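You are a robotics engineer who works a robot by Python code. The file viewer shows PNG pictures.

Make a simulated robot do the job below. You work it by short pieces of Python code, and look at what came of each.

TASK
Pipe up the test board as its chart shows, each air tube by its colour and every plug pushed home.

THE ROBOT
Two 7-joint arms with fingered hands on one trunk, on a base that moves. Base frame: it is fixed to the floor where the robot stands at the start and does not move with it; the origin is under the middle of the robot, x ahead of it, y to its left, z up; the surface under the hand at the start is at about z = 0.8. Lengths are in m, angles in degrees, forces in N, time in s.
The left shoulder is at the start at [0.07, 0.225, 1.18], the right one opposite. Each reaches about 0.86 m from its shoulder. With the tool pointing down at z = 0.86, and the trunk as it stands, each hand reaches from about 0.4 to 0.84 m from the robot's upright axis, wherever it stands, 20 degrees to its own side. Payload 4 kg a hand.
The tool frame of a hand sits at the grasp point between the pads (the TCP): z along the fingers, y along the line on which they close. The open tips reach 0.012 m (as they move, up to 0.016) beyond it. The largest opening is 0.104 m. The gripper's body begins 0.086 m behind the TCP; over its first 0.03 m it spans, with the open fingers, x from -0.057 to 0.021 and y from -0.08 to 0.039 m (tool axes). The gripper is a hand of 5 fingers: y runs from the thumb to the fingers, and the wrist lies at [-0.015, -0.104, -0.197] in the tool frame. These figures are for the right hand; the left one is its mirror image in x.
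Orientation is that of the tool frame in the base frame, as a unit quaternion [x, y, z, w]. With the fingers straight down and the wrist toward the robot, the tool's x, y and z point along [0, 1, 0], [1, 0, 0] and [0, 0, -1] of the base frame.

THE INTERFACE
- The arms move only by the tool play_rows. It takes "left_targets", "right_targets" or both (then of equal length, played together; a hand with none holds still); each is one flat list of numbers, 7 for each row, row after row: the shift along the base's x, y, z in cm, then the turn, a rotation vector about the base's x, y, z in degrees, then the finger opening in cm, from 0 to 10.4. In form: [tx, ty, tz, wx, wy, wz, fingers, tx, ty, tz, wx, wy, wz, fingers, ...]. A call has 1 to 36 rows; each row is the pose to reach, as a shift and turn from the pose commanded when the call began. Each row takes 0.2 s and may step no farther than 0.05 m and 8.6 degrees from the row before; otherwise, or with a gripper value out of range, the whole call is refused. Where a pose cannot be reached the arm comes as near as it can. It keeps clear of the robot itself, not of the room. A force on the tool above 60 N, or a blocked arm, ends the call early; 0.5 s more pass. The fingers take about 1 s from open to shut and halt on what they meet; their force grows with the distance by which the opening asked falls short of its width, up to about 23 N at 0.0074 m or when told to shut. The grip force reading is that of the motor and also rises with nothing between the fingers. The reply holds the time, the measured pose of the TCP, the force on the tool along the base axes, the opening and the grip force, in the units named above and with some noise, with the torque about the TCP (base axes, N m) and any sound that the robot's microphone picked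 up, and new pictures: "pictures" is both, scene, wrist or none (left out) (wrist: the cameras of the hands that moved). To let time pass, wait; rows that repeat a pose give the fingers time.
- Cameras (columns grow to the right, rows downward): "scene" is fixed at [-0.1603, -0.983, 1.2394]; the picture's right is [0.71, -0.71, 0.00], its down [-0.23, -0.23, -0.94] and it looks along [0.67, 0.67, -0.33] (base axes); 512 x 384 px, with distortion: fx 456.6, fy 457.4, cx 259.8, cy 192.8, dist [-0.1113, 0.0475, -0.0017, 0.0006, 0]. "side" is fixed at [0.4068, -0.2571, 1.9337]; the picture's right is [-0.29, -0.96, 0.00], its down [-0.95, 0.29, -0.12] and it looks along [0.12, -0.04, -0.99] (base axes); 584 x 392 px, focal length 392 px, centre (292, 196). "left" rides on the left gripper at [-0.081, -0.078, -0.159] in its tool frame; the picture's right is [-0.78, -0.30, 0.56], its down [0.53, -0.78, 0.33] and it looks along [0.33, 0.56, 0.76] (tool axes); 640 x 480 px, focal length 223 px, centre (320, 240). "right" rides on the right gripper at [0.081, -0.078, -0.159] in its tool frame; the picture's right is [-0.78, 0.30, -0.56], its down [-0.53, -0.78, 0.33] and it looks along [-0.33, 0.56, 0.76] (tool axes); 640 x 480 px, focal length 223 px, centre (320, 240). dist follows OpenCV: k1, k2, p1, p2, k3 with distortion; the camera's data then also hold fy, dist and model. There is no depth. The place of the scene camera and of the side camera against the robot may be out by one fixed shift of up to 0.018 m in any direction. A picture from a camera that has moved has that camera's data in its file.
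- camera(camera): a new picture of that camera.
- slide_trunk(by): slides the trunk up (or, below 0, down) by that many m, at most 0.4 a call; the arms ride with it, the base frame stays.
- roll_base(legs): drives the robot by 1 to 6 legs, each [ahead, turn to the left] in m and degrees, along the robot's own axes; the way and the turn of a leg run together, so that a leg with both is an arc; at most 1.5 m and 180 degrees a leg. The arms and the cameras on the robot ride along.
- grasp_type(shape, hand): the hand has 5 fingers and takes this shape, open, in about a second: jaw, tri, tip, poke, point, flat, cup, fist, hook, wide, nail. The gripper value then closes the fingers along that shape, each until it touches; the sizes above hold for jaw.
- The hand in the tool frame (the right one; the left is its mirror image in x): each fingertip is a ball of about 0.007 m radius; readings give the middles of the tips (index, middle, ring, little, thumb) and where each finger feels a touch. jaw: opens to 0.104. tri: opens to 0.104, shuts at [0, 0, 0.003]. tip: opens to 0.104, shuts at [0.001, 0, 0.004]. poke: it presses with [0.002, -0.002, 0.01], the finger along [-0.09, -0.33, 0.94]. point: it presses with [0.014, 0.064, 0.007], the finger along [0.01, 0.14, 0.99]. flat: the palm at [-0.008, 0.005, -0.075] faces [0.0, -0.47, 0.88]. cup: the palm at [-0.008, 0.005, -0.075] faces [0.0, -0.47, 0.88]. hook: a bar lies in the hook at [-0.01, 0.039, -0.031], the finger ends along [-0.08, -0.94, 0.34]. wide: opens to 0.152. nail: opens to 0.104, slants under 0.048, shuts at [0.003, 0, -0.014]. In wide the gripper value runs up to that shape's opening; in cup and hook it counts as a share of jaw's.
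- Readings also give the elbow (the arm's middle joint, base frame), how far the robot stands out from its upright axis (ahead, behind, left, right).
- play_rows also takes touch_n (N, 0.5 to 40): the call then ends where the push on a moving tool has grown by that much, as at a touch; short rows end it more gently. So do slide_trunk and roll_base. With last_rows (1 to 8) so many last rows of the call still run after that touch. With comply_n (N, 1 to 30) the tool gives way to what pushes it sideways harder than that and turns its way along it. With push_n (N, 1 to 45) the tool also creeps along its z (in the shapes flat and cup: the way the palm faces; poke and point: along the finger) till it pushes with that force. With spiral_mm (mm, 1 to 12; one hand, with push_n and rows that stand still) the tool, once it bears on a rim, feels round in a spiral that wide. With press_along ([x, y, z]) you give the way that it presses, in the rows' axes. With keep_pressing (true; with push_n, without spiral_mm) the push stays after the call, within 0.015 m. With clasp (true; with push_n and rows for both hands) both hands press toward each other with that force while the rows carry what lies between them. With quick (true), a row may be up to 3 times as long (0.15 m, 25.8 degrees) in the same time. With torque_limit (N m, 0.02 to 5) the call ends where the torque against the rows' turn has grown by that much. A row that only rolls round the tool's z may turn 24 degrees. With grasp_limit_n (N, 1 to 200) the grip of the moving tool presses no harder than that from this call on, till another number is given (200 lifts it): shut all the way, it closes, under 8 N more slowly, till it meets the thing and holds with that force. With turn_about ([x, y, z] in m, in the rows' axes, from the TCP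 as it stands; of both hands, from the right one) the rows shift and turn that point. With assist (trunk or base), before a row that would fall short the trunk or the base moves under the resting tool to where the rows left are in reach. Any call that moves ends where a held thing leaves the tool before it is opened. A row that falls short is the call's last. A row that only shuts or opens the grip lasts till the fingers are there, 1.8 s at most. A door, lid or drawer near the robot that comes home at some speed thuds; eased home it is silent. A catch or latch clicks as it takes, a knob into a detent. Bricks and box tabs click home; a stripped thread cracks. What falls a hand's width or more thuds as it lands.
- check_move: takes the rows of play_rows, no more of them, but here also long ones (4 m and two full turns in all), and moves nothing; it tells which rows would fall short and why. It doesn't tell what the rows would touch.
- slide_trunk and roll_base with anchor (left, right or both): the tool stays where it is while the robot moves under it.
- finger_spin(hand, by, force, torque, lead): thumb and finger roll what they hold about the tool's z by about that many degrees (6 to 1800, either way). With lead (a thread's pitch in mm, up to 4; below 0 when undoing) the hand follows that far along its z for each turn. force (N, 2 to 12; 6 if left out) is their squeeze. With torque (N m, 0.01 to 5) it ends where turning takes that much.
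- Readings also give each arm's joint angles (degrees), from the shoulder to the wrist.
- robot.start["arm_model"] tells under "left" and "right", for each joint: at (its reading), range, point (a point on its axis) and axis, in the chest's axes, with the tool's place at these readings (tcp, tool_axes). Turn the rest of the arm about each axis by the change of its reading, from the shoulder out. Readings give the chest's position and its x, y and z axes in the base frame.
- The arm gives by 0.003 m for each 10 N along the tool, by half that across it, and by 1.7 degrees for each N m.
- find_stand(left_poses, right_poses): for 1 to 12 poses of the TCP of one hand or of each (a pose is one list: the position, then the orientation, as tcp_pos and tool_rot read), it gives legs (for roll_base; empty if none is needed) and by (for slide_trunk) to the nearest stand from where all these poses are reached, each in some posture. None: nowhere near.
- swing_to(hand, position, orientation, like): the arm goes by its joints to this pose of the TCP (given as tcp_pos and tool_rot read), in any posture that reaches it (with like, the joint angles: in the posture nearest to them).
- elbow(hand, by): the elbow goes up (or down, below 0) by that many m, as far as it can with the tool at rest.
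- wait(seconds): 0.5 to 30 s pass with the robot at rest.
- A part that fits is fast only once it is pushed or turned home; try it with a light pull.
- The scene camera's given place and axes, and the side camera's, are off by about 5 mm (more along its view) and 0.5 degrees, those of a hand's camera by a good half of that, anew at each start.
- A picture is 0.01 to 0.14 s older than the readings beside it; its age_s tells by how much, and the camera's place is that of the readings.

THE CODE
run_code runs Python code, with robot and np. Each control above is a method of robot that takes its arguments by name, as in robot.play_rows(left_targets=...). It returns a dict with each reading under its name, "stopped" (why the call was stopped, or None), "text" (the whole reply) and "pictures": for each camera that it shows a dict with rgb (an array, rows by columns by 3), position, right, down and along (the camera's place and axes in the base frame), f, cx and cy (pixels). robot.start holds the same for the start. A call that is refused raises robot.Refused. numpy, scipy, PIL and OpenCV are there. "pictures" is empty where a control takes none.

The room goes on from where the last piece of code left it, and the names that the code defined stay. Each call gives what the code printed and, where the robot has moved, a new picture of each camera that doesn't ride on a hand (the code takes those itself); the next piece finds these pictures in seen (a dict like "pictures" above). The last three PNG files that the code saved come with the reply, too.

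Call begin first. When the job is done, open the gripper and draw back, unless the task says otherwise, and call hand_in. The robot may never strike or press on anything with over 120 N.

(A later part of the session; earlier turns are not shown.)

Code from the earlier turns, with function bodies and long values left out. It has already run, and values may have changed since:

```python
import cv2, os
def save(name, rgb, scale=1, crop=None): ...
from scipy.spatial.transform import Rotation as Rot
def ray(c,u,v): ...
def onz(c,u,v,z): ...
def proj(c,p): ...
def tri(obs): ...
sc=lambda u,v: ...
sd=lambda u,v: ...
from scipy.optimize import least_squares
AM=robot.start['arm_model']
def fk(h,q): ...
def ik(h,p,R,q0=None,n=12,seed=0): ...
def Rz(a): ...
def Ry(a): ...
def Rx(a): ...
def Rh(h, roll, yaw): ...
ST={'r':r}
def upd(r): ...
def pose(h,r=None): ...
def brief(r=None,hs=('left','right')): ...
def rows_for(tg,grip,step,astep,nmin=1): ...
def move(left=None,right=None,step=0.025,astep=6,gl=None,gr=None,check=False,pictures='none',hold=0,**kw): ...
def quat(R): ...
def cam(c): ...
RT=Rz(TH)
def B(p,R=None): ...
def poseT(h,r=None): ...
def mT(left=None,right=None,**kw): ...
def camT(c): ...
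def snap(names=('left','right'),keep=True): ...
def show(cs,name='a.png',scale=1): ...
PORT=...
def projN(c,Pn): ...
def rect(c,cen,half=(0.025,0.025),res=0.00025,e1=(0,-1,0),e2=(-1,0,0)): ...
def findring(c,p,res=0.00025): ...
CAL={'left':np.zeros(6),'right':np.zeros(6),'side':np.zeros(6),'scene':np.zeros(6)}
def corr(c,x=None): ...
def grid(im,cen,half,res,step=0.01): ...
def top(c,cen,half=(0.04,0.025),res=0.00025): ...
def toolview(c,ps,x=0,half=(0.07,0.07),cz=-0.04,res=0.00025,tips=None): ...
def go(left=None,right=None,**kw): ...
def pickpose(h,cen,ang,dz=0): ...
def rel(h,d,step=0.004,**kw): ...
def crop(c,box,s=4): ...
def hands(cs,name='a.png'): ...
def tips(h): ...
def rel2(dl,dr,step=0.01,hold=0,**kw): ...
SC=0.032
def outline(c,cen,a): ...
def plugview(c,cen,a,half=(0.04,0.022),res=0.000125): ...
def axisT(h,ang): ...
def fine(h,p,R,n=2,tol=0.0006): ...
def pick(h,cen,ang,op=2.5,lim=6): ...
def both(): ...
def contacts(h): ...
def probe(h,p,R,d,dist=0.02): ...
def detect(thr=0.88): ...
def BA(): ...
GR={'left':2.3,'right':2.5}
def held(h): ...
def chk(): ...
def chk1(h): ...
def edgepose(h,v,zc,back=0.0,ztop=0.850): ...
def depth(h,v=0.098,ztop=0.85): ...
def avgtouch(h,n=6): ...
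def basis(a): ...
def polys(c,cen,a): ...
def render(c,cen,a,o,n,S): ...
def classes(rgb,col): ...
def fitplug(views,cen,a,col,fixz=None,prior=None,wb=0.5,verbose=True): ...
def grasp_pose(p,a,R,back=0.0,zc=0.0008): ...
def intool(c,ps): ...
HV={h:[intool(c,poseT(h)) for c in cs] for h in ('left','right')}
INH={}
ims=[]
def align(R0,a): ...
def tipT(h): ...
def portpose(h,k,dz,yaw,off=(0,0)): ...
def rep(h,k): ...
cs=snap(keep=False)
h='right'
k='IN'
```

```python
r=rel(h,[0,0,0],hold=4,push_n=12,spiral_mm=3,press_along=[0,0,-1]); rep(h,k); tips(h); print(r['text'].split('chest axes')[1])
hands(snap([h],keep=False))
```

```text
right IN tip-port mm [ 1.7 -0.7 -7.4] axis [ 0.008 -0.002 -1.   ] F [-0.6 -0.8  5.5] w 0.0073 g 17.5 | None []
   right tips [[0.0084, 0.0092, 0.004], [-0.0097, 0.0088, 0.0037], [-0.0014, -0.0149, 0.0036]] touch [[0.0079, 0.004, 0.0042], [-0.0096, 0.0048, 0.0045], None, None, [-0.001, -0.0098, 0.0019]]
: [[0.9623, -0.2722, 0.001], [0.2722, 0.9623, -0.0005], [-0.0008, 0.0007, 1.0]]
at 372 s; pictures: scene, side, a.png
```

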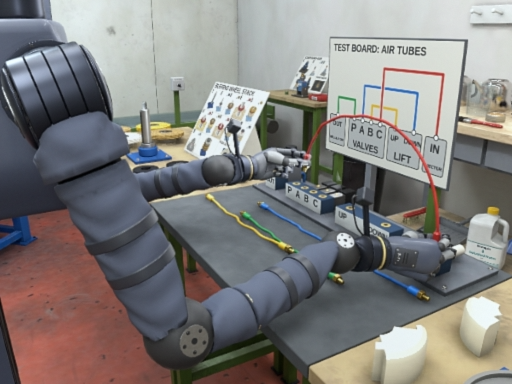

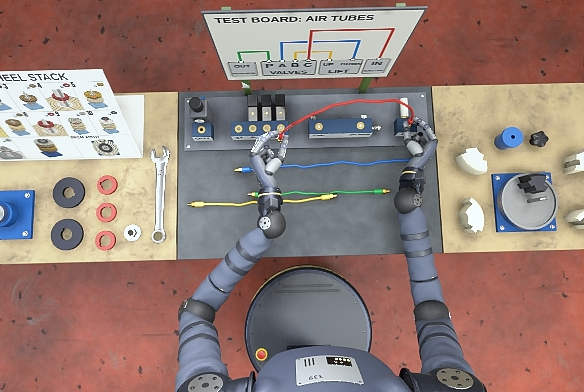

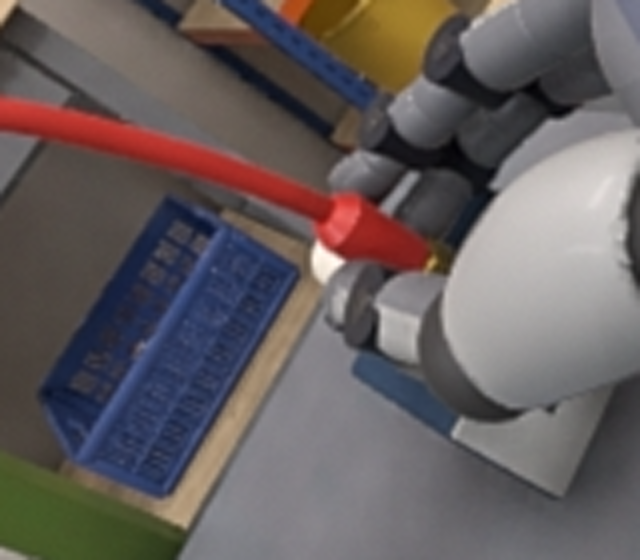

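```python
print([l for l in r['text'].split('\n') if not l.startswith(('left_','right_','chest'))])
for i in range(10):
    r=rel(h,[0,0,-0.0015],hold=2); rep(h,k)
    if r['stopped'] or r[h+'_mean force'][2]>14 or 'heard' in r['text']: break
tips(h)
```

```text
['t: 371.5', "right joints allow a turn about the tool's z of: [210.0, -10.0]", 'the right tool went since the first touch: [0.0015, -0.001, -0.0058]', 'trunk travel left (down, up): [-0.671, 0.269]', 'robot x, y, heading: [0.0281, -0.2104, -15.8]', 'stands out: [0.714, 0.27, 0.387, 0.365]']
right IN tip-port mm [ 2.  -0.  -7.2] axis [ 0.01  -0.003 -1.   ] F [-1.   1.1  6.4] w 0.0073 g 18.1 | None []
right IN tip-port mm [ 2.1 -0.  -7.4] axis [ 0.011 -0.004 -1.   ] F [-1.3  0.9  7.7] w 0.0073 g 17.9 | None []
right IN tip-port mm [ 1.8 -1.7 -6.9] axis [ 0.015 -0.001 -1.   ] F [-0.6  0.4 10.2] w 0.0073 g 17.9 | None []
right IN tip-port mm [ 2.  -0.4 -8.3] axis [ 0.015 -0.001 -1.   ] F [-0.7  0.2 11.6] w 0.0067 g 18.1 | None []
right IN tip-port mm [ 2.  -0.5 -8.4] axis [ 0.016 -0.004 -1.   ] F [-0.9  0.5 12.7] w 0.0067 g 17.8 | None []
right IN tip-port mm [ 2.  -0.6 -8.8] axis [ 0.019 -0.003 -1.   ] F [-0.5  0.3 15.2] w 0.0067 g 18.1 | None []
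   right tips [[0.0084, 0.0092, 0.004], [-0.0087, 0.01, 0.0035], [0.0016, -0.0153, 0.0029]] touch [[0.0076, 0.0051, 0.0039], [-0.0092, 0.0047, 0.0042], None, None, [0.002, -0.01, 0.0032]]
at 376 s; pictures: scene, side
```

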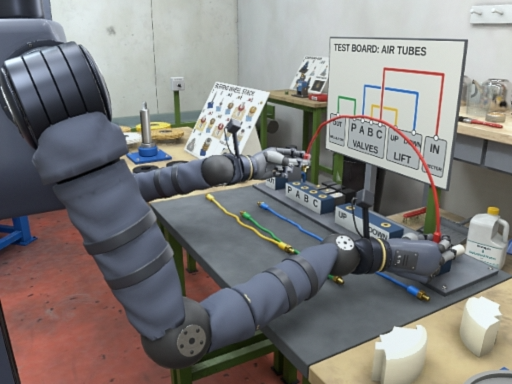

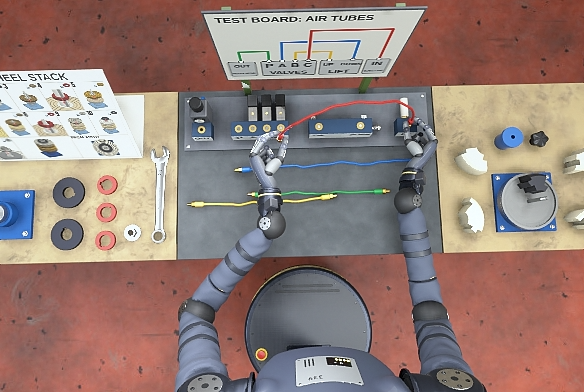

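```python
print(r['right_ft_torque'])
r=rel(h,[0,0,0],hold=3,grasp_limit_n=22); rep(h,k); tips(h)
for i in range(8):
    r=rel(h,[0,0,-0.0015],hold=2); rep(h,k); print('    ',r['right_ft_torque'],r['right_fingertips'][4])
    if r['stopped'] or r[h+'_mean force'][2]>24 or 'heard' in r['text']: break
tips(h); hands(snap([h],keep=False))
```

```text
[0.03, -0.04, 0.04]
right IN tip-port mm [ -0.1  -1.1 -10.4] axis [ 0.015  0.    -1.   ] F [-1.1  1.  14. ] w 0.0059 g 21.9 | None []
   right tips [[0.0107, 0.0077, 0.0038], [-0.0075, 0.009, 0.0039], [0.0016, -0.0153, 0.0029]] touch [[0.0108, 0.0039, 0.0035], [-0.0083, 0.005, 0.0031], None, None, [0.0014, -0.0109, 0.0027]]
right IN tip-port mm [  0.3  -1.2 -10.7] axis [ 0.018 -0.002 -1.   ] F [-1.8  1.5 15.1] w 0.0059 g 21.4 | None []
     [0.07, -0.01, 0.03] [0.0016, -0.0153, 0.0029]
right IN tip-port mm [  1.2  -2.4 -13.5] axis [ 0.015 -0.003 -1.   ] F [-1.7  1.6 12.4] w 0.0056 g 22.0 | None ['heard: snap']
     [0.07, -0.01, 0.03] [0.0016, -0.0153, 0.0029]
   right tips [[0.0107, 0.0077, 0.0038], [-0.0075, 0.009, 0.0039], [0.0016, -0.0153, 0.0029]] touch [[0.0108, 0.0042, 0.0041], [-0.0084, 0.0044, 0.0039], None, None, [0.0013, -0.0101, 0.0029]]
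at 378 s; pictures: scene, side, a.png
```

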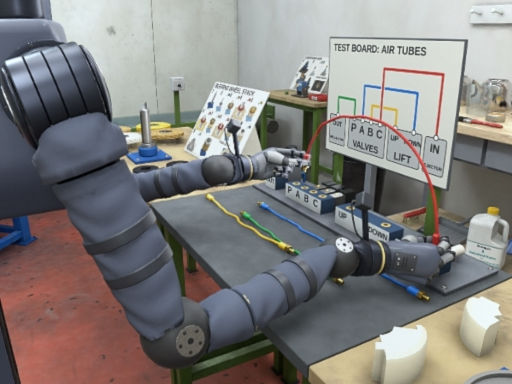

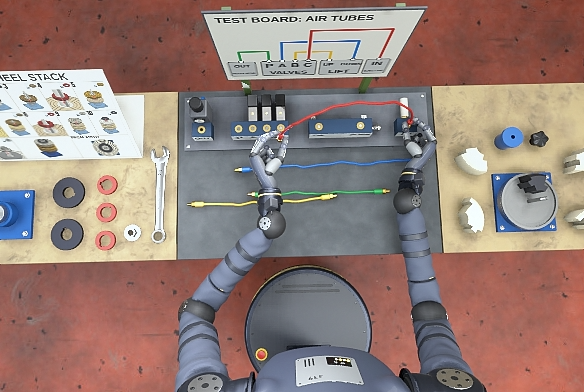

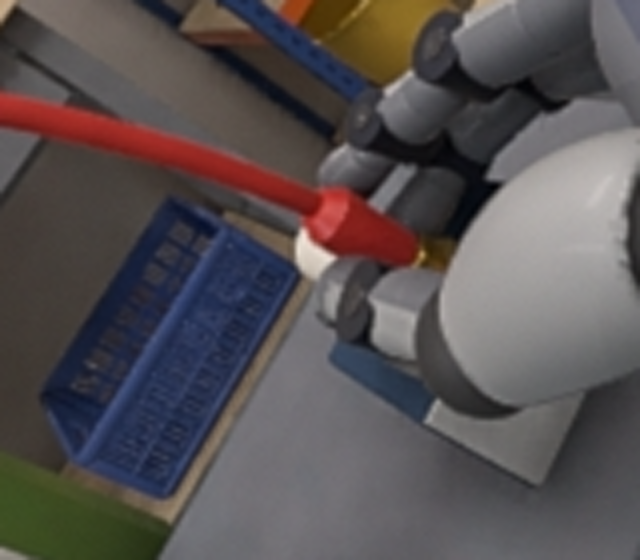

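```python
for i in range(3):
    r=rel(h,[0,0,-0.0015],hold=2); rep(h,k)
    if r[h+'_mean force'][2]>17: break
def unload_pull(h,k,pull=3.5):
    for i in range(16):
        F=ST['r'].get(h+'_mean force',ST['r'][h+'_wrist_force'])[2]
        if F<-pull: break
        r=rel(h,[0,0,min(0.004,max(0.0012,(F+pull)*0.0004))],hold=2); rep(h,k)
        if tipT(h)[2]-PORT[k][2]>-0.004: break
unload_pull(h,k)
```

```text
right IN tip-port mm [  1.3  -2.5 -13.8] axis [ 0.015 -0.003 -1.   ] F [-2.3  1.  13.8] w 0.0062 g 21.7 | None []
right IN tip-port mm [  1.3  -2.6 -14. ] axis [ 0.015 -0.003 -1.   ] F [-2.4  1.  15.1] w 0.0062 g 22.0 | None []
right IN tip-port mm [  0.9  -0.8 -14.4] axis [ 0.021 -0.002 -1.   ] F [-2.4  0.5 17.1] w 0.0062 g 21.9 | None []
right IN tip-port mm [  0.8  -0.8 -14. ] axis [ 0.015 -0.003 -1.   ] F [-3.1  0.6 13.3] w 0.0062 g 22.2 | None []
right IN tip-port mm [  0.7  -0.  -13.5] axis [ 0.009 -0.002 -1.   ] F [-3.8  0.3  9.1] w 0.0062 g 21.7 | None []
right IN tip-port mm [  0.6  -0.8 -12.5] axis [ 0.004 -0.    -1.   ] F [-3.   0.7  4. ] w 0.0061 g 21.8 | None []
right IN tip-port mm [  0.7  -1.5 -12.5] axis [ 0.002 -0.002 -1.   ] F [-2.5  2.2  0.7] w 0.0067 g 22.7 | None []
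right IN tip-port mm [  0.8  -1.6 -12.2] axis [ 0.    -0.002 -1.   ] F [-2.1  1.9  0.6] w 0.0067 g 22.4 | None []
right IN tip-port mm [  0.9  -1.6 -12. ] axis [ 0.    -0.002 -1.   ] F [-3.   1.8 -1.7] w 0.0067 g 22.2 | None []
right IN tip-port mm [  1.3  -1.  -10.3] axis [-0.005 -0.    -1.   ] F [-3.   2.7 -4.1] w 0.0056 g 22.1 | None []
at 385 s; pictures: scene, side
```

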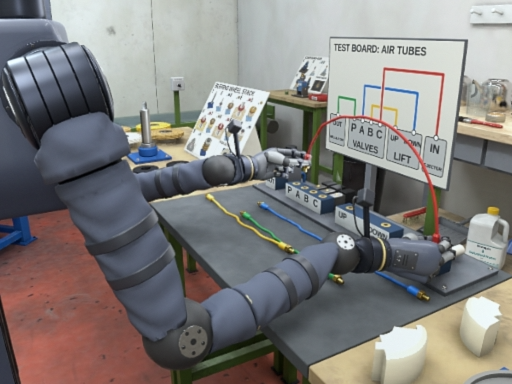

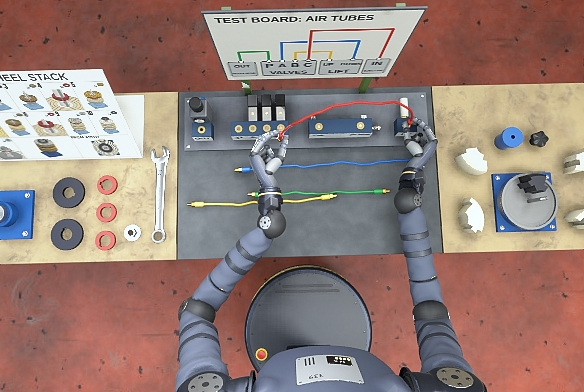

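```python
r=rel(h,[-0.001,0.001,-0.004],hold=2); rep(h,k)
def release(h,op=3.0,back=0.05):
    rel(h,[0,0,0],g=op,hold=2); p,R=poseT(h); z=R[:,2].copy(); z[2]=0; z/=np.linalg.norm(z)
    r=rel(h,-z*back+[0,0,0.008],step=0.008); brief(hs=[h]); tips(h)
release('right')
go(right=([0.72,-0.54,0.92],Rh('right',70,55)),hold=3)
c=snap(['right'],keep=False)[0]
def seat(c,k):
    return plugview(c,PORT[k]+[0,0,SC-0.0125],[0,0,-1])
save('a.png',seat(c,'IN')); show([c],'b.png'); save('c.png',cam('scene')['rgb'],6,(390,200,480,300))
```

```text
right IN tip-port mm [  1.2  -0.9 -10.5] axis [ 0.002 -0.003 -1.   ] F [-0.8  2.3 -0.5] w 0.0057 g 22.0 | None []
t 389.5 stopped None
  right pT [ 0.7243 -0.5019  0.8772] F [-0.9, 0.1, -0.7] w 0.0306 g 0.0 q [  6.  19. -11.  96. -41. -33. 146.] elb [ 0.2  -0.53  0.87]
   right tips [[0.0081, 0.023, 0.0035], [-0.008, 0.0222, 0.0038], [0.0, -0.0228, 0.0028]] touch None
at 391 s; pictures: scene, side, a.png, b.png, c.png
```

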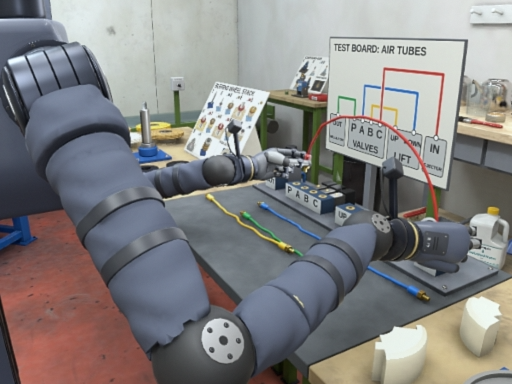

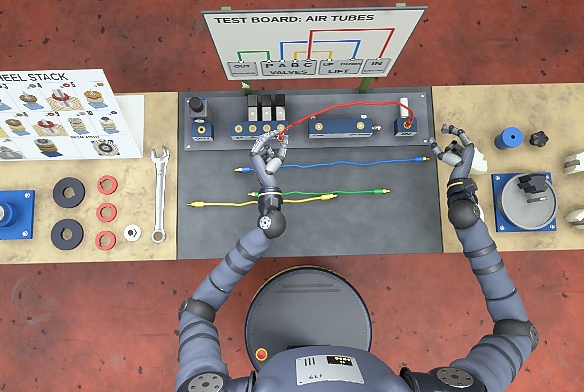

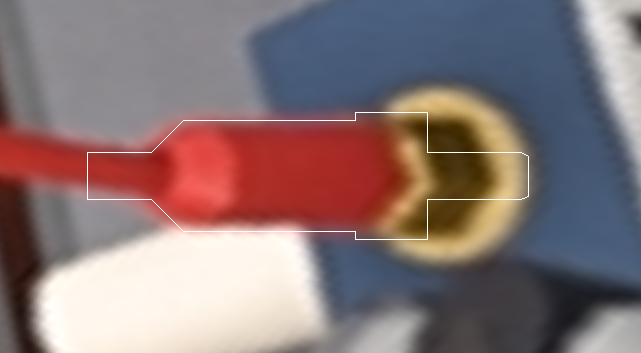

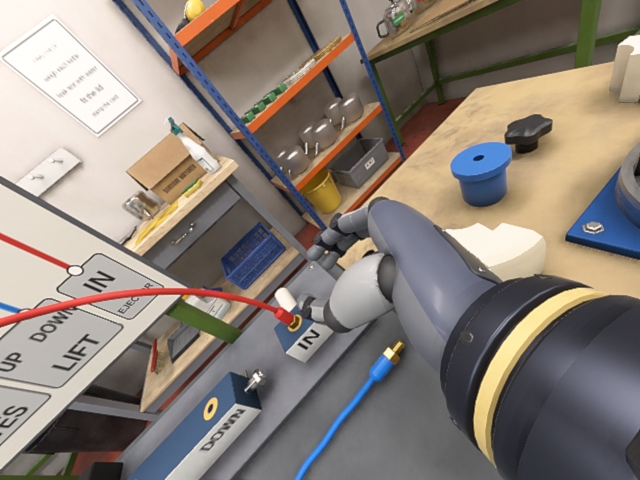

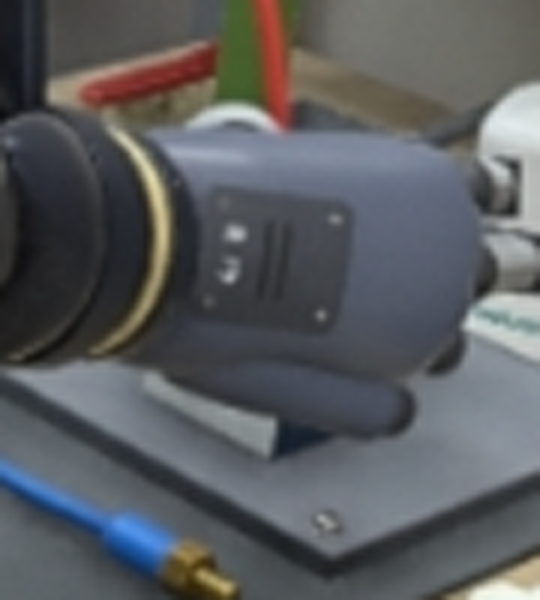

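```python
CT={}
for n in ('left','right'):
    c=snap([n],keep=False)[0]; CT[n]=intool(c,poseT(n))
def camat(h,p,R):
    d=dict(CT[h]); d['position']=np.array(p)+R@d['position']
    for k in ('right','down','along'): d[k]=R@d[k]
    return d
for p,roll,yaw in [((0.76,-0.33,0.93),80,20),((0.76,-0.33,0.93),60,10),((0.76,-0.30,0.93),60,20),((0.76,-0.32,0.92),80,0),((0.75,-0.30,0.92),80,10)]:
    c=camat('right',p,Rh('right',roll,yaw)); t=PORT['C']+[0,0,0.02]; print(p,roll,yaw,c['position'],proj(c,t),np.linalg.norm(c['position']-t))
INH['left']=(np.array([-0.004,-0.0003,0.0003]),np.array([0.997,0.05,-0.055]))
print(mT(left=portpose('left','C',0.03,75),right=([0.75,-0.32,0.925],Rh('right',78,10)),check=True))
```

```text
(0.76, -0.33, 0.93) 80 20 [ 0.6282 -0.4404  1.0389] [239.7096 346.6133] 0.3902914678567691
(0.76, -0.33, 0.93) 60 10 [ 0.6574 -0.4161  1.0832] [204.9812 301.9454] 0.38287117118749386
(0.76, -0.3, 0.93) 60 20 [ 0.644  -0.367   1.0832] [210.2227 322.8257] 0.35100634820494825
(0.76, -0.32, 0.92) 80 0 [ 0.6739 -0.4688  1.0289] [256.8644 298.7437] 0.3960456691338241
(0.75, -0.3, 0.92) 80 10 [ 0.6393 -0.4316  1.0289] [256.4751 311.0142] 0.3746638970554578
left hand would fall short: row 9 (row 9: joint 7 at its end (1 is at the shoulder); short by 0.009 m and 3.0 degrees; another posture of the arm reaches the last pose; with assist the robot looks for a place from which the rows are in reach)
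left fingertips at the last pose, as now bent (base frame): [[0.726, -0.307, 0.918], [0.726, -0.307, 0.901], [0.658, -0.288, 0.88], [0.653, -0.288, 0.868], [0.713, -0.328, 0.91]]
right fingertips at the last pose, as now bent (base frame): [[0.663, -0.507, 0.932], [0.661, -0.51, 0.916], [0.609, -0.554, 0.912], [0.605, -0.562, 0.901], [0.621, -0.491, 0.924]]
at 391 s; pictures: scene, side
```

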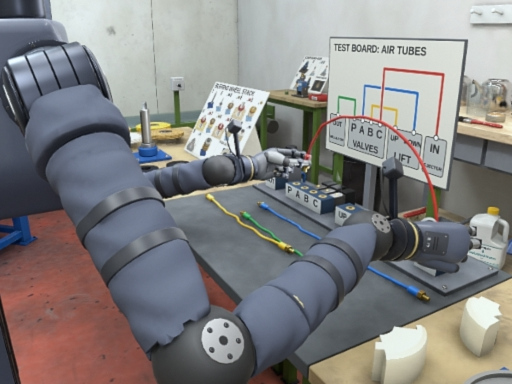

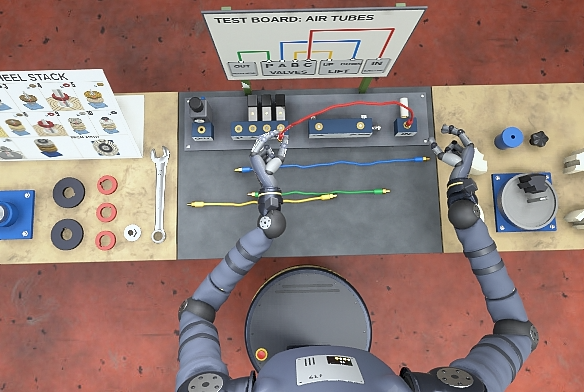

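```python
def chestT():
    r=ST['r']; return RT.T@np.array(r['chest position']),RT.T@np.array(r['chest axes']).T
def fkT(h,q):
    o,A=chestT(); p,R,pts=fk(h,q); return o+A@p,A@R,o+pts@A.T
def ikT(h,p,R,q0,ez=None):
    o,A=chestT(); lo,hi=np.array(AM[h]['range']).T
    def f(q):
        pp,RR,pts=fkT(h,q)
        return np.r_[(pp-p)*100,Rot.from_matrix(RR@R.T).as_rotvec()*20,0.0002*(q-q0),(pts[3][2]-ez)*3 if ez else 0]
    s=least_squares(f,np.clip(q0,lo+1,hi-1),bounds=(lo,hi)); return s.x,np.linalg.norm(s.fun[:6])
def path(h,q0,q1,n=9):
    for s in np.linspace(0,1,n):
        p,R,pts=fkT(h,q0+(q1-q0)*s); print(np.round(p,3),'x',np.round(R[:,0],2),'z',np.round(R[:,2],2),'elb',np.round(pts[3],2),'wr',np.round(pts[5],2),'dIN',round(np.linalg.norm(p-PORT['IN']),2))
q0=np.array(ST['r']['left_joint angles'])
pf,Rf=np.array([0.72,-0.14,0.98]),Rh('left',88,40)
q1,e=ikT('left',pf,Rf,np.r_[q0[:4],q0[4]+180,-q0[5],q0[6]-180],ez=0.9); print(q0,np.round(q1),e); path('left',q0,q1)
for yaw in (75,85): 
    print(ikT('left',*portpose('left','C',-0.007,yaw),q1,ez=0.93))
```

```text
[ 19.4  17.9 -39.3 103.3 -43.2 -49.7 151.4] [ 23.  24. -39. 105. 152.  36. -33.] 7.183181855041084e-06
[ 0.72  -0.12   0.947] x [-0.07  0.06 -1.  ] z [ 0.81 -0.57 -0.09] elb [0.27 0.11 0.88] wr [ 0.5  -0.09  0.95] dIN 0.38
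[ 0.699 -0.183  0.919] x [-0.15  0.17 -0.97] z [ 0.57 -0.79 -0.23] elb [0.28 0.12 0.88] wr [ 0.5  -0.09  0.95] dIN 0.31
[ 0.665 -0.233  0.927] x [-0.08  0.2  -0.98] z [ 0.32 -0.92 -0.21] elb [0.28 0.12 0.89] wr [ 0.5  -0.08  0.95] dIN 0.28
[ 0.637 -0.258  0.962] x [ 0.07  0.11 -0.99] z [ 0.16 -0.98 -0.1 ] elb [0.28 0.13 0.89] wr [ 0.5  -0.08  0.96] dIN 0.28
[ 0.626 -0.256  1.008] x [ 0.21 -0.03 -0.98] z [ 0.11 -0.99  0.06] elb [0.28 0.13 0.89] wr [ 0.51 -0.07  0.96] dIN 0.31
[ 0.638 -0.232  1.045] x [ 0.31 -0.14 -0.94] z [ 0.19 -0.96  0.2 ] elb [0.28 0.13 0.89] wr [ 0.51 -0.07  0.96] dIN 0.34
[ 0.667 -0.195  1.057] x [ 0.32 -0.15 -0.94] z [ 0.36 -0.9   0.27] elb [0.29 0.14 0.89] wr [ 0.51 -0.06  0.97] dIN 0.37
[ 0.7   -0.16   1.034] x [ 0.21 -0.09 -0.97] z [ 0.54 -0.82  0.19] elb [0.29 0.14 0.9 ] wr [ 0.51 -0.06  0.97] dIN 0.37
[ 0.72 -0.14  0.98] x [-0.02  0.03 -1.  ] z [ 0.64 -0.77 -0.03] elb [0.29 0.15 0.9 ] wr [ 0.51 -0.06  0.97] dIN 0.37
(array([ 40.2947,  10.916 , -70.3815,  67.7557, 128.4675,  76.4355,  16.7602]), np.float64(2.0653893488387904e-05))
(array([ 40.7079,   3.2671, -67.3416,  59.1776, 127.1292,  84.072 ,  16.2328]), np.float64(2.1165169126133255e-05))
at 391 s; pictures: none, as the robot has not moved
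```

```python
def flip(h,p,R,ez=0.92):
    q0=np.array(ST['r'][h+'_joint angles']); s=1 if q0[5]<0 else -1
    q1,e=ikT(h,np.array(p),R,np.r_[q0[:4],np.clip(q0[4]+180*s,-150,150),-q0[5],q0[6]-180*s],ez=ez); print(q0,np.round(q1),e); path(h,q0,q1,5)
    return q1
def swing(h,p,R,q):
    pb,Rb=B(p,R); r=upd(robot.swing_to(hand=h,position=[float(x) for x in pb],orientation=quat(Rb),like=[float(x) for x in q])); brief(hs=[h]); tips(h)
go(left=([0.69,-0.16,1.0],Rh('left',92,28)),step=0.012,astep=3,hold=1); chk1('left')
pf,Rf=np.array([0.70,-0.15,1.0]),Rh('left',88,35)
q1=flip('left',pf,Rf)
```

```text
[ 23.8  29.8 -40.5 108.2 -20.6 -25.4 147.6] [ 27.  30. -44. 110. 157.  37. -31.] 3.3081366631190634e-06
[ 0.69  -0.16   0.999] x [ 0.01 -0.03 -1.  ] z [ 0.47 -0.88  0.03] elb [0.29 0.18 0.91] wr [ 0.51 -0.04  0.98] dIN 0.36
[ 0.634 -0.218  1.018] x [ 0.1  -0.04 -0.99] z [ 0.14 -0.99  0.06] elb [0.29 0.18 0.91] wr [ 0.5  -0.04  0.98] dIN 0.34
[ 0.619 -0.211  1.075] x [ 0.28 -0.22 -0.94] z [ 0.1  -0.96  0.25] elb [0.29 0.18 0.92] wr [ 0.5  -0.04  0.99] dIN 0.38
[ 0.662 -0.169  1.084] x [ 0.3  -0.21 -0.93] z [ 0.37 -0.88  0.31] elb [0.3  0.18 0.92] wr [ 0.5  -0.05  0.99] dIN 0.4
[ 0.7  -0.15  1.  ] x [-0.02  0.03 -1.  ] z [ 0.57 -0.82 -0.03] elb [0.3  0.18 0.92] wr [ 0.5  -0.05  0.99] dIN 0.37
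at 393 s; pictures: scene, side
```

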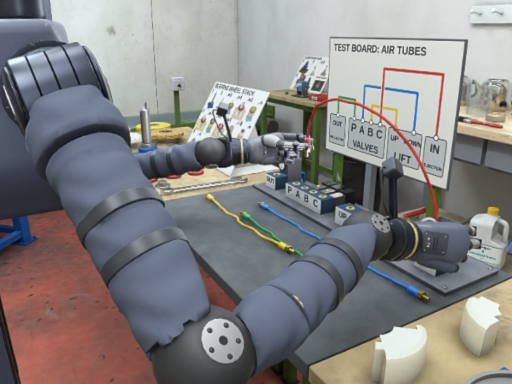

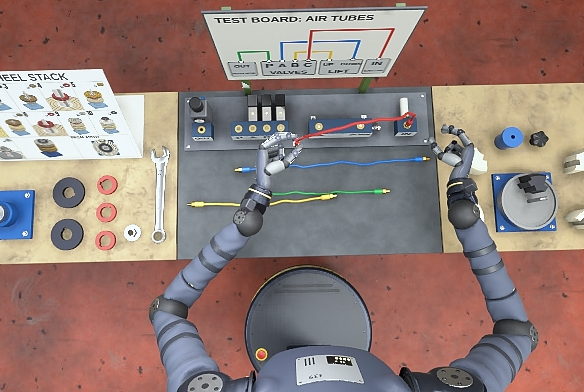

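```python
pf,Rf=np.array([0.70,-0.15,0.985]),Rh('left',80,35)
q1=flip('left',pf,Rf); swing('left',pf,Rf,q1); chk1('left')
print(mT(left=portpose('left','C',0.03,80),check=True).split('\n')[0])
for p,roll,yaw in [((0.76,-0.24,0.93),80,40),((0.77,-0.24,0.92),60,30),((0.77,-0.22,0.92),80,30),((0.77,-0.25,0.91),45,20),((0.77,-0.22,0.91),60,20)]:
    c=camat('right',p,Rh('right',roll,yaw)); t=PORT['C']+[0,0,0.02]; print(p,roll,yaw,c['position'],proj(c,t),np.linalg.norm(c['position']-t), np.array(p)+Rh('right',roll,yaw)@[-0.015,-0.104,-0.197])
```

```text
[ 23.8  29.8 -40.5 108.2 -20.6 -25.4 147.6] [ 35.  35. -53. 111. 164.  44. -32.] 0.02289399128311153
[ 0.69  -0.16   0.999] x [ 0.01 -0.03 -1.  ] z [ 0.47 -0.88  0.03] elb [0.29 0.18 0.91] wr [ 0.51 -0.04  0.98] dIN 0.36
[ 0.626 -0.224  1.025] x [ 0.12 -0.05 -0.99] z [ 0.1  -0.99  0.06] elb [0.3  0.18 0.92] wr [ 0.5  -0.04  0.99] dIN 0.34
[ 0.612 -0.215  1.088] x [ 0.3  -0.24 -0.92] z [ 0.06 -0.96  0.27] elb [0.31 0.19 0.93] wr [ 0.5  -0.04  0.99] dIN 0.39
[ 0.665 -0.172  1.09 ] x [ 0.29 -0.18 -0.94] z [ 0.38 -0.88  0.29] elb [0.32 0.19 0.94] wr [ 0.5  -0.05  1.  ] dIN 0.4
[ 0.7   -0.15   0.985] x [-0.1   0.14 -0.98] z [ 0.57 -0.81 -0.17] elb [0.32 0.2  0.95] wr [ 0.5  -0.05  1.  ] dIN 0.36
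Traceback (most recent call last):
  File "code65", line 2, in <module>
    q1=flip('left',pf,Rf); swing('left',pf,Rf,q1); chk1('left')
                           ~~~~~^^^^^^^^^^^^^^^^^
  File "code64", line 6, in swing
    pb,Rb=B(p,R); r=upd(robot.swing_to(hand=h,position=[float(x) for x in pb],orientation=quat(Rb),like=[float(x) for x in q])); brief(hs=[h]); tips(h)
                        ~~~~~~~~~~~~~~^^^^^^^^^^^^^^^^^^^^^^^^^^^^^^^^^^^^^^^^^^^^^^^^^^^^^^^^^^^^^^^^^^^^^^^^^^^^^^^^^^^^^^^^
Refused: it found no way there; nothing moved
at 393 s; pictures: scene, side
```

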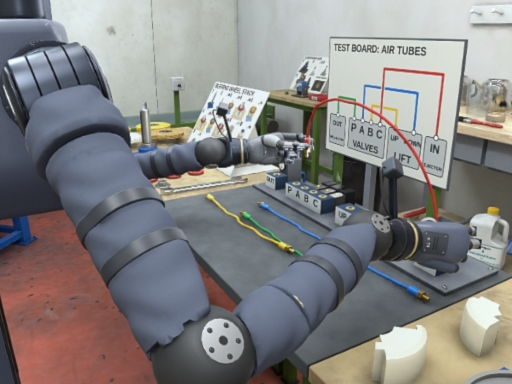

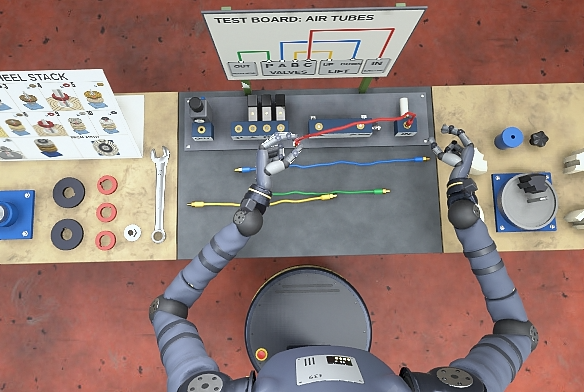

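```python
pf,Rf=np.array([0.71,-0.15,1.0]),Rh('left',98,40)
q1=flip('left',pf,Rf,ez=0.9)
try:
    swing('left',pf,Rf,q1); chk1('left')
except robot.Refused as e: print(e)
print(mT(left=portpose('left','C',0.03,80),check=True).split('\n')[0])
for p,roll,yaw in [((0.76,-0.24,0.93),80,40),((0.77,-0.24,0.92),60,30),((0.77,-0.22,0.92),80,30),((0.77,-0.25,0.91),45,20),((0.77,-0.22,0.91),60,20)]:
    c=camat('right',p,Rh('right',roll,yaw)); t=PORT['C']+[0,0,0.02]; print(p,roll,yaw,c['position'],proj(c,t),np.linalg.norm(c['position']-t), np.array(p)+Rh('right',roll,yaw)@[-0.015,-0.104,-0.197])
```

```text
[ 23.8  29.8 -40.5 108.2 -20.6 -25.4 147.6] [ 24.  24. -43. 104. 133.  35. -10.] 1.4214351369590465e-05
[ 0.69  -0.16   0.999] x [ 0.01 -0.03 -1.  ] z [ 0.47 -0.88  0.03] elb [0.29 0.18 0.91] wr [ 0.51 -0.04  0.98] dIN 0.36
[ 0.641 -0.219  1.006] x [ 0.08 -0.04 -1.  ] z [ 0.17 -0.98  0.06] elb [0.29 0.17 0.91] wr [ 0.51 -0.04  0.97] dIN 0.33
[ 0.625 -0.222  1.052] x [ 0.24 -0.21 -0.95] z [ 0.11 -0.96  0.24] elb [0.29 0.16 0.91] wr [ 0.51 -0.05  0.97] dIN 0.36
[ 0.661 -0.184  1.066] x [ 0.31 -0.26 -0.92] z [ 0.34 -0.87  0.36] elb [0.29 0.15 0.9 ] wr [ 0.51 -0.06  0.96] dIN 0.38
[ 0.71 -0.15  1.  ] x [ 0.09 -0.11 -0.99] z [ 0.64 -0.76  0.14] elb [0.29 0.15 0.9 ] wr [ 0.51 -0.07  0.96] dIN 0.37
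it found no way there; nothing moved
left hand would fall short: row 8, 9 (row 8: joint 7 at its end (1 is at the shoulder); short by 0.006 m and 2.0 degrees; another posture of the arm reaches the last pose; with assist the robot looks for a place from which the rows are in reach)
(0.76, -0.24, 0.93) 80 40 [ 0.5983 -0.2987  1.0389] [274.3921 361.5142] 0.30191542629017365 [ 0.554  -0.3238  0.9494]
(0.77, -0.24, 0.92) 60 30 [ 0.6441 -0.2858  1.0732] [237.5914 335.9705] 0.29240939504794317 [ 0.5909 -0.3422  1.0055]
(0.77, -0.22, 0.92) 80 30 [ 0.621  -0.3058  1.0289] [280.571  341.6241] 0.2882053417593255 [ 0.5816 -0.3383  0.9394]
(0.77, -0.25, 0.91) 45 20 [ 0.6687 -0.2764  1.0846] [204.7187 303.9194] 0.2853376150201117 [ 0.621  -0.3553  1.0387]
(0.77, -0.22, 0.91) 60 20 [ 0.654  -0.287   1.0632] [249.6763 311.7048] 0.2819049972872318 [ 0.6114 -0.3518  0.9955]
at 393 s; pictures: scene, side
```

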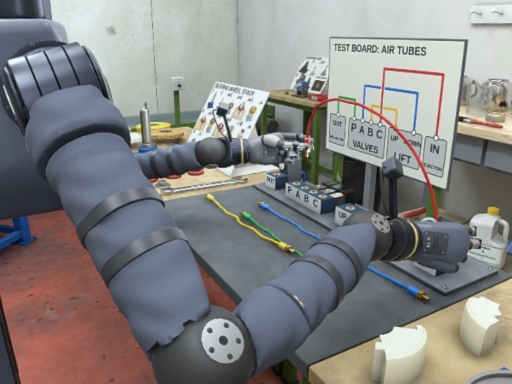

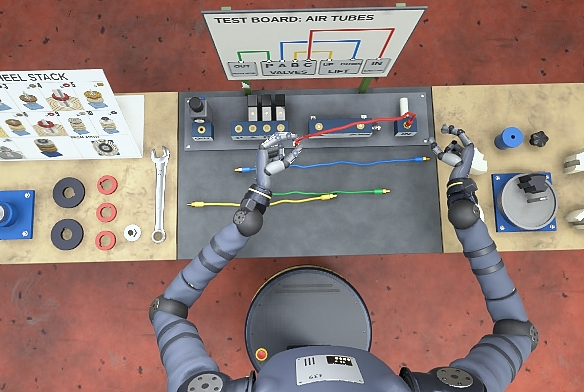

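```python
def jpath(h,q1,n):
    q0=np.array(ST['r'][h+'_joint angles']); p0,R0,_=fkT(h,q0); rows=[]
    for i in range(1,n+1):
        p,R,_=fkT(h,q0+(np.array(q1)-q0)*i/n)
        rows+=list(RT@(p-p0)*100)+list(RT@Rot.from_matrix(R@R0.T).as_rotvec(degrees=True))+[GR[h]]
    rows=[float(x) for x in rows]; t=robot.check_move(**{h+'_targets':rows})['text']
    if not t.startswith('every'): print(t); raise RuntimeError
    r=upd(robot.play_rows(**{h+'_targets':rows},pictures='none')); brief(hs=[h])
q0=np.array(ST['r']['left_joint angles'])
qa=np.r_[q0[:4],115,-25,q0[6]-135]; path('left',q0,qa,5)
jpath('left',qa,24); chk1('left')
```

```text
[ 0.69  -0.16   0.999] x [ 0.01 -0.03 -1.  ] z [ 0.47 -0.88  0.03] elb [0.29 0.18 0.91] wr [ 0.51 -0.04  0.98] dIN 0.36
[ 0.663 -0.193  0.962] x [-0.1   0.1  -0.99] z [ 0.29 -0.95 -0.12] elb [0.29 0.18 0.91] wr [ 0.51 -0.04  0.98] dIN 0.33
[ 0.619 -0.227  0.954] x [-0.09  0.15 -0.98] z [ 0.04 -0.99 -0.16] elb [0.29 0.18 0.91] wr [ 0.51 -0.04  0.98] dIN 0.31
[ 0.573 -0.249  0.976] x [ 0.02  0.09 -1.  ] z [-0.17 -0.98 -0.09] elb [0.29 0.18 0.91] wr [ 0.51 -0.04  0.98] dIN 0.33
[ 0.541 -0.253  1.019] x [ 0.15 -0.09 -0.98] z [-0.3  -0.95  0.04] elb [0.29 0.18 0.91] wr [ 0.51 -0.04  0.98] dIN 0.36
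t 398.6 stopped None
  left pT [ 0.5422 -0.2512  1.0203] F [-0.4, -0.3, -1.3] w 0.0087 g 17.5 q [ 44.  42. -68. 108.   7.  14. 132.] elb [0.34 0.23 1.  ]
at 399 s; pictures: scene, side
```

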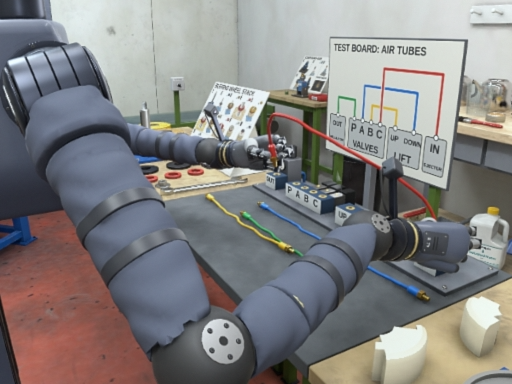

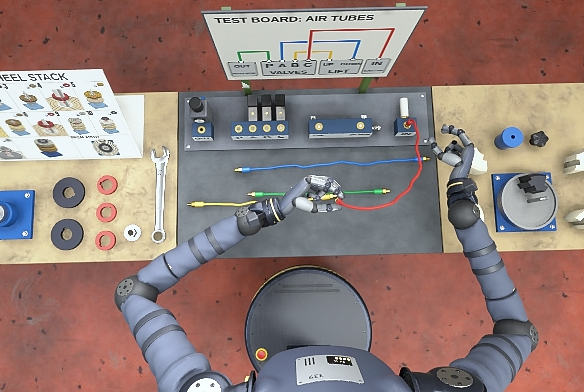

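```python
q0=np.array(ST['r']['left_joint angles'])
qa=np.r_[q0[:4],50,42,q0[6]-43]; path('left',q0,qa,3)
qb=np.r_[34,30,-56,104,130,48,5]; path('left',qa,qb,5)
```

```text
[ 0.542 -0.253  1.02 ] x [ 0.15 -0.1  -0.98] z [-0.3  -0.95  0.05] elb [0.34 0.23 0.99] wr [ 0.51 -0.04  0.98] dIN 0.36
[ 0.525 -0.236  1.075] x [ 0.25 -0.34 -0.9 ] z [-0.36 -0.9   0.24] elb [0.34 0.23 0.99] wr [ 0.51 -0.04  0.98] dIN 0.41
[ 0.539 -0.197  1.129] x [ 0.39 -0.54 -0.75] z [-0.27 -0.84  0.46] elb [0.34 0.23 0.99] wr [ 0.51 -0.04  0.98] dIN 0.46
[ 0.539 -0.197  1.129] x [ 0.39 -0.54 -0.75] z [-0.27 -0.84  0.46] elb [0.34 0.23 0.99] wr [ 0.51 -0.04  0.98] dIN 0.46
[ 0.592 -0.178  1.136] x [ 0.46 -0.49 -0.73] z [-0.01 -0.83  0.55] elb [0.34 0.21 0.98] wr [ 0.51 -0.05  0.97] dIN 0.45
[ 0.645 -0.159  1.119] x [ 0.46 -0.39 -0.8 ] z [ 0.28 -0.79  0.55] elb [0.34 0.2  0.96] wr [ 0.51 -0.06  0.97] dIN 0.44
[ 0.69  -0.144  1.08 ] x [ 0.35 -0.28 -0.9 ] z [ 0.53 -0.73  0.43] elb [0.33 0.19 0.95] wr [ 0.51 -0.07  0.97] dIN 0.41
[ 0.719 -0.139  1.021] x [ 0.13 -0.16 -0.98] z [ 0.69 -0.7   0.21] elb [0.33 0.17 0.94] wr [ 0.51 -0.08  0.97] dIN 0.38
at 399 s; pictures: none, as the robot has not moved
```

```python
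p,R=poseT('left'); go(left=(p+[0.02,-0.04,-0.035],R),step=0.012); brief(hs=['left'])
q0=np.array(ST['r']['left_joint angles'])
qa=np.r_[q0[:4],55,38,q0[6]+q0[4]-55]; path('left',q0,qa,3); jpath('left',qa,12); chk1('left')
q0=np.array(ST['r']['left_joint angles'])
qb=np.r_[q0[:4],125,50,10]; path('left',q0,qb,4)
```

```text
t 400.3 stopped None
  left pT [ 0.5625 -0.2938  0.9849] F [-0.5, -0.6, 0.3] w 0.0087 g 18.2 q [ 43.  32. -69.  98.   5.  16. 130.] elb [0.36 0.18 0.97]
[ 0.562 -0.294  0.984] x [ 0.15 -0.1  -0.98] z [-0.3  -0.95  0.05] elb [0.36 0.18 0.97] wr [ 0.53 -0.08  0.94] dIN 0.31
[ 0.561 -0.277  1.035] x [ 0.25 -0.31 -0.92] z [-0.29 -0.93  0.23] elb [0.36 0.18 0.97] wr [ 0.53 -0.08  0.94] dIN 0.35
[ 0.591 -0.241  1.079] x [ 0.39 -0.44 -0.81] z [-0.13 -0.9   0.42] elb [0.36 0.18 0.97] wr [ 0.53 -0.08  0.94] dIN 0.38
t 403.3 stopped None
  left pT [ 0.5905 -0.2395  1.0804] F [-1.2, -0.4, -0.1] w 0.0087 g 18.1 q [ 24.  21. -42.  98.   8.  26. 115.] elb [0.3  0.13 0.9 ]
[ 0.589 -0.239  1.081] x [ 0.38 -0.44 -0.82] z [-0.13 -0.9   0.42] elb [0.3  0.13 0.9 ] wr [ 0.52 -0.07  0.94] dIN 0.38
[ 0.628 -0.178  1.113] x [ 0.48 -0.52 -0.7 ] z [ 0.1  -0.76  0.64] elb [0.3  0.13 0.9 ] wr [ 0.52 -0.07  0.94] dIN 0.42
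[ 0.693 -0.112  1.086] x [ 0.46 -0.45 -0.77] z [ 0.5  -0.58  0.64] elb [0.3  0.13 0.9 ] wr [ 0.52 -0.07  0.94] dIN 0.44
[ 0.743 -0.077  0.99 ] x [ 0.12 -0.34 -0.93] z [ 0.83 -0.47  0.29] elb [0.3  0.13 0.9 ] wr [ 0.52 -0.07  0.94] dIN 0.43
at 403 s; pictures: scene, side
```

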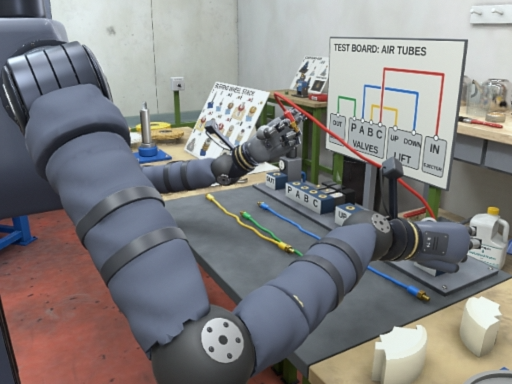

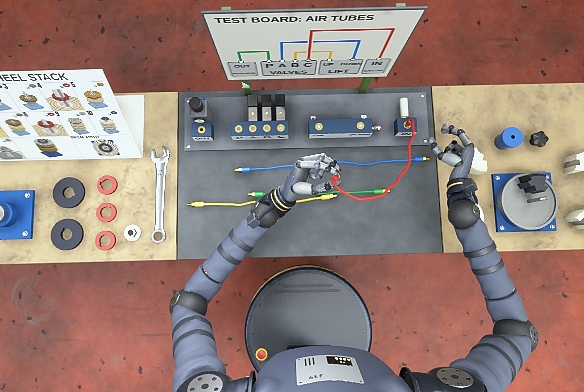

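```python
go(left=([0.66,-0.21,1.05],Rh('left',125,20)),step=0.01,astep=3); brief(hs=['left']); chk1('left')
go(left=([0.71,-0.17,1.02],Rh('left',118,42)),step=0.01,astep=3); brief(hs=['left']); chk1('left')
go(left=([0.73,-0.14,0.97],Rh('left',98,62)),step=0.01,astep=3,hold=2); brief(hs=['left']); chk1('left'); tips('left')
```

```text
t 405.8 stopped None
  left pT [ 0.66   -0.2108  1.0498] F [0.3, 0.8, -0.2] w 0.0087 g 18.2 q [ 12.   4. -26.  97.  14.  12. 108.] elb [0.24 0.04 0.86]
t 409.3 stopped None
  left pT [ 0.7101 -0.1699  1.0188] F [0.1, -0.1, 0.1] w 0.0084 g 18.3 q [ 25.  16. -47.  92.  94.  40.  32.] elb [0.3  0.1  0.89]
t 411.9 stopped None
  left pT [ 0.7305 -0.1387  0.9704] F [-0.01, -0.07, -0.94] w 0.0084 g 18.1 q [ 22.  11. -43.  94. 114.  53.  -7.] elb [0.29 0.07 0.88]
   left tips [[-0.0088, 0.0113, 0.004], [0.0076, 0.0112, 0.0025], [0.0005, -0.0136, 0.0028]] touch [[-0.0089, 0.0067, 0.004], [0.0093, 0.0074, 0.0028], None, None, [0.0001, -0.0084, 0.003]]
at 412 s; pictures: scene, side
```

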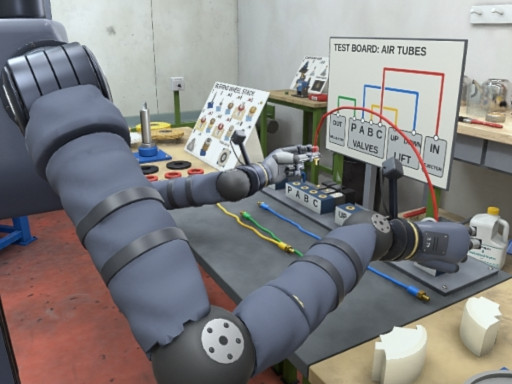

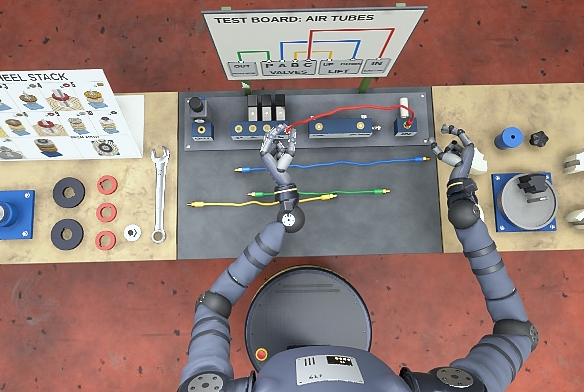

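```python
go(left=portpose('left','C',0.05,80),step=0.01,astep=3); 
r=upd(robot.elbow(hand='left',by=0.05)); chk1('left')
go(right=([0.67,-0.50,0.93],Rh('right',75,45)))
go(right=([0.68,-0.33,0.93],Rh('right',78,25)))
go(left=portpose('left','C',0.018,80),right=([0.75,-0.25,0.925],Rh('right',78,25)),step=0.012,hold=3); both()
cs=snap(keep=False); show(cs)
def fit2(views,cen,a,col,marks=(),**kw):
    # marks: (view index, s from tip, u, v)
    cc=[corr(v) for v in views]
    pr=kw.pop('prior',None)
    def prior(p,b):
        return sum(15*np.sum((proj(cc[i],p+b*(SC-s))-[u,v])**2) for i,s,u,v in marks)+(pr(p,b) if pr else 0)
    return fitplug(views,cen,a,col,prior=prior,**kw)
def zoom(c,uv,n=50,s=12):
    o=np.round(np.array(uv)-n/2).astype(int); pad=cv2.copyMakeBorder(np.array(c['rgb']),n,n,n,n,cv2.BORDER_CONSTANT,value=0)
    im=cv2.resize(pad[o[1]+n:o[1]+2*n,o[0]+n:o[0]+2*n],None,fx=s,fy=s,interpolation=cv2.INTER_CUBIC)
    for i in range(n):
        X=int((i+0.5)*s)
        if (o[0]+i)%5==0: cv2.line(im,(X,0),(X,8),(255,255,255)); cv2.putText(im,str(o[0]+i),(X-12,20),0,0.4,(0,255,255))
        if (o[1]+i)%5==0: cv2.line(im,(0,X),(8,X),(255,255,255)); cv2.putText(im,str(o[1]+i),(10,X+4),0,0.4,(0,255,255))
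    return im,o,s
def over(c,p,a,n=60,s=10,extra=()):
    cc=corr(c); im,o,s=zoom(c,proj(cc,p+a*0.014),n,s)
    for uv,k in polys(cc,p,a)[:5]:
        cv2.polylines(im,[cv2.convexHull(((uv-o+0.5)*s-0.5).astype(np.float32)).astype(np.int32)],True,(255,255,255) if k==1 else (0,255,255),1)
    for e in extra: cv2.circle(im,tuple(((proj(cc,e)-o+0.5)*s).astype(int)),3,(255,0,255),-1)
    return im
def plugT(h):
    p,R=poseT(h); return p+R@INH[h][0],R@INH[h][1]
save('b.png',np.hstack([over(c,*plugT('left'),extra=[PORT['C']]) for c in cs]))
```

```text
t 421.0 stopped None
  left pT [ 0.7727 -0.1181  0.8955] F [0.04, -0.14, -0.15] w 0.0083 g 17.7 q [ 41.   9. -68.  69. 129.  82.  12.] elb [0.38 0.05 0.93]
  right pT [ 0.7506 -0.2528  0.9265] F [0.17, 0.04, 0.03] w 0.0306 g 0.1 q [ 35.  28. -48.  89.   3. -19. 124.] elb [ 0.32 -0.57  0.94]
   left tips [[-0.0088, 0.0113, 0.004], [0.0076, 0.0112, 0.0025], [0.0005, -0.0136, 0.0028]] touch [[-0.0091, 0.0065, 0.003], [0.0091, 0.0074, 0.0027], None, None, [-0.0009, -0.0079, 0.0032]]
   right tips [[0.0081, 0.023, 0.0035], [-0.008, 0.0222, 0.0038], [0.0, -0.0228, 0.0028]] touch None
at 421 s; pictures: scene, side, a.png, b.png
```

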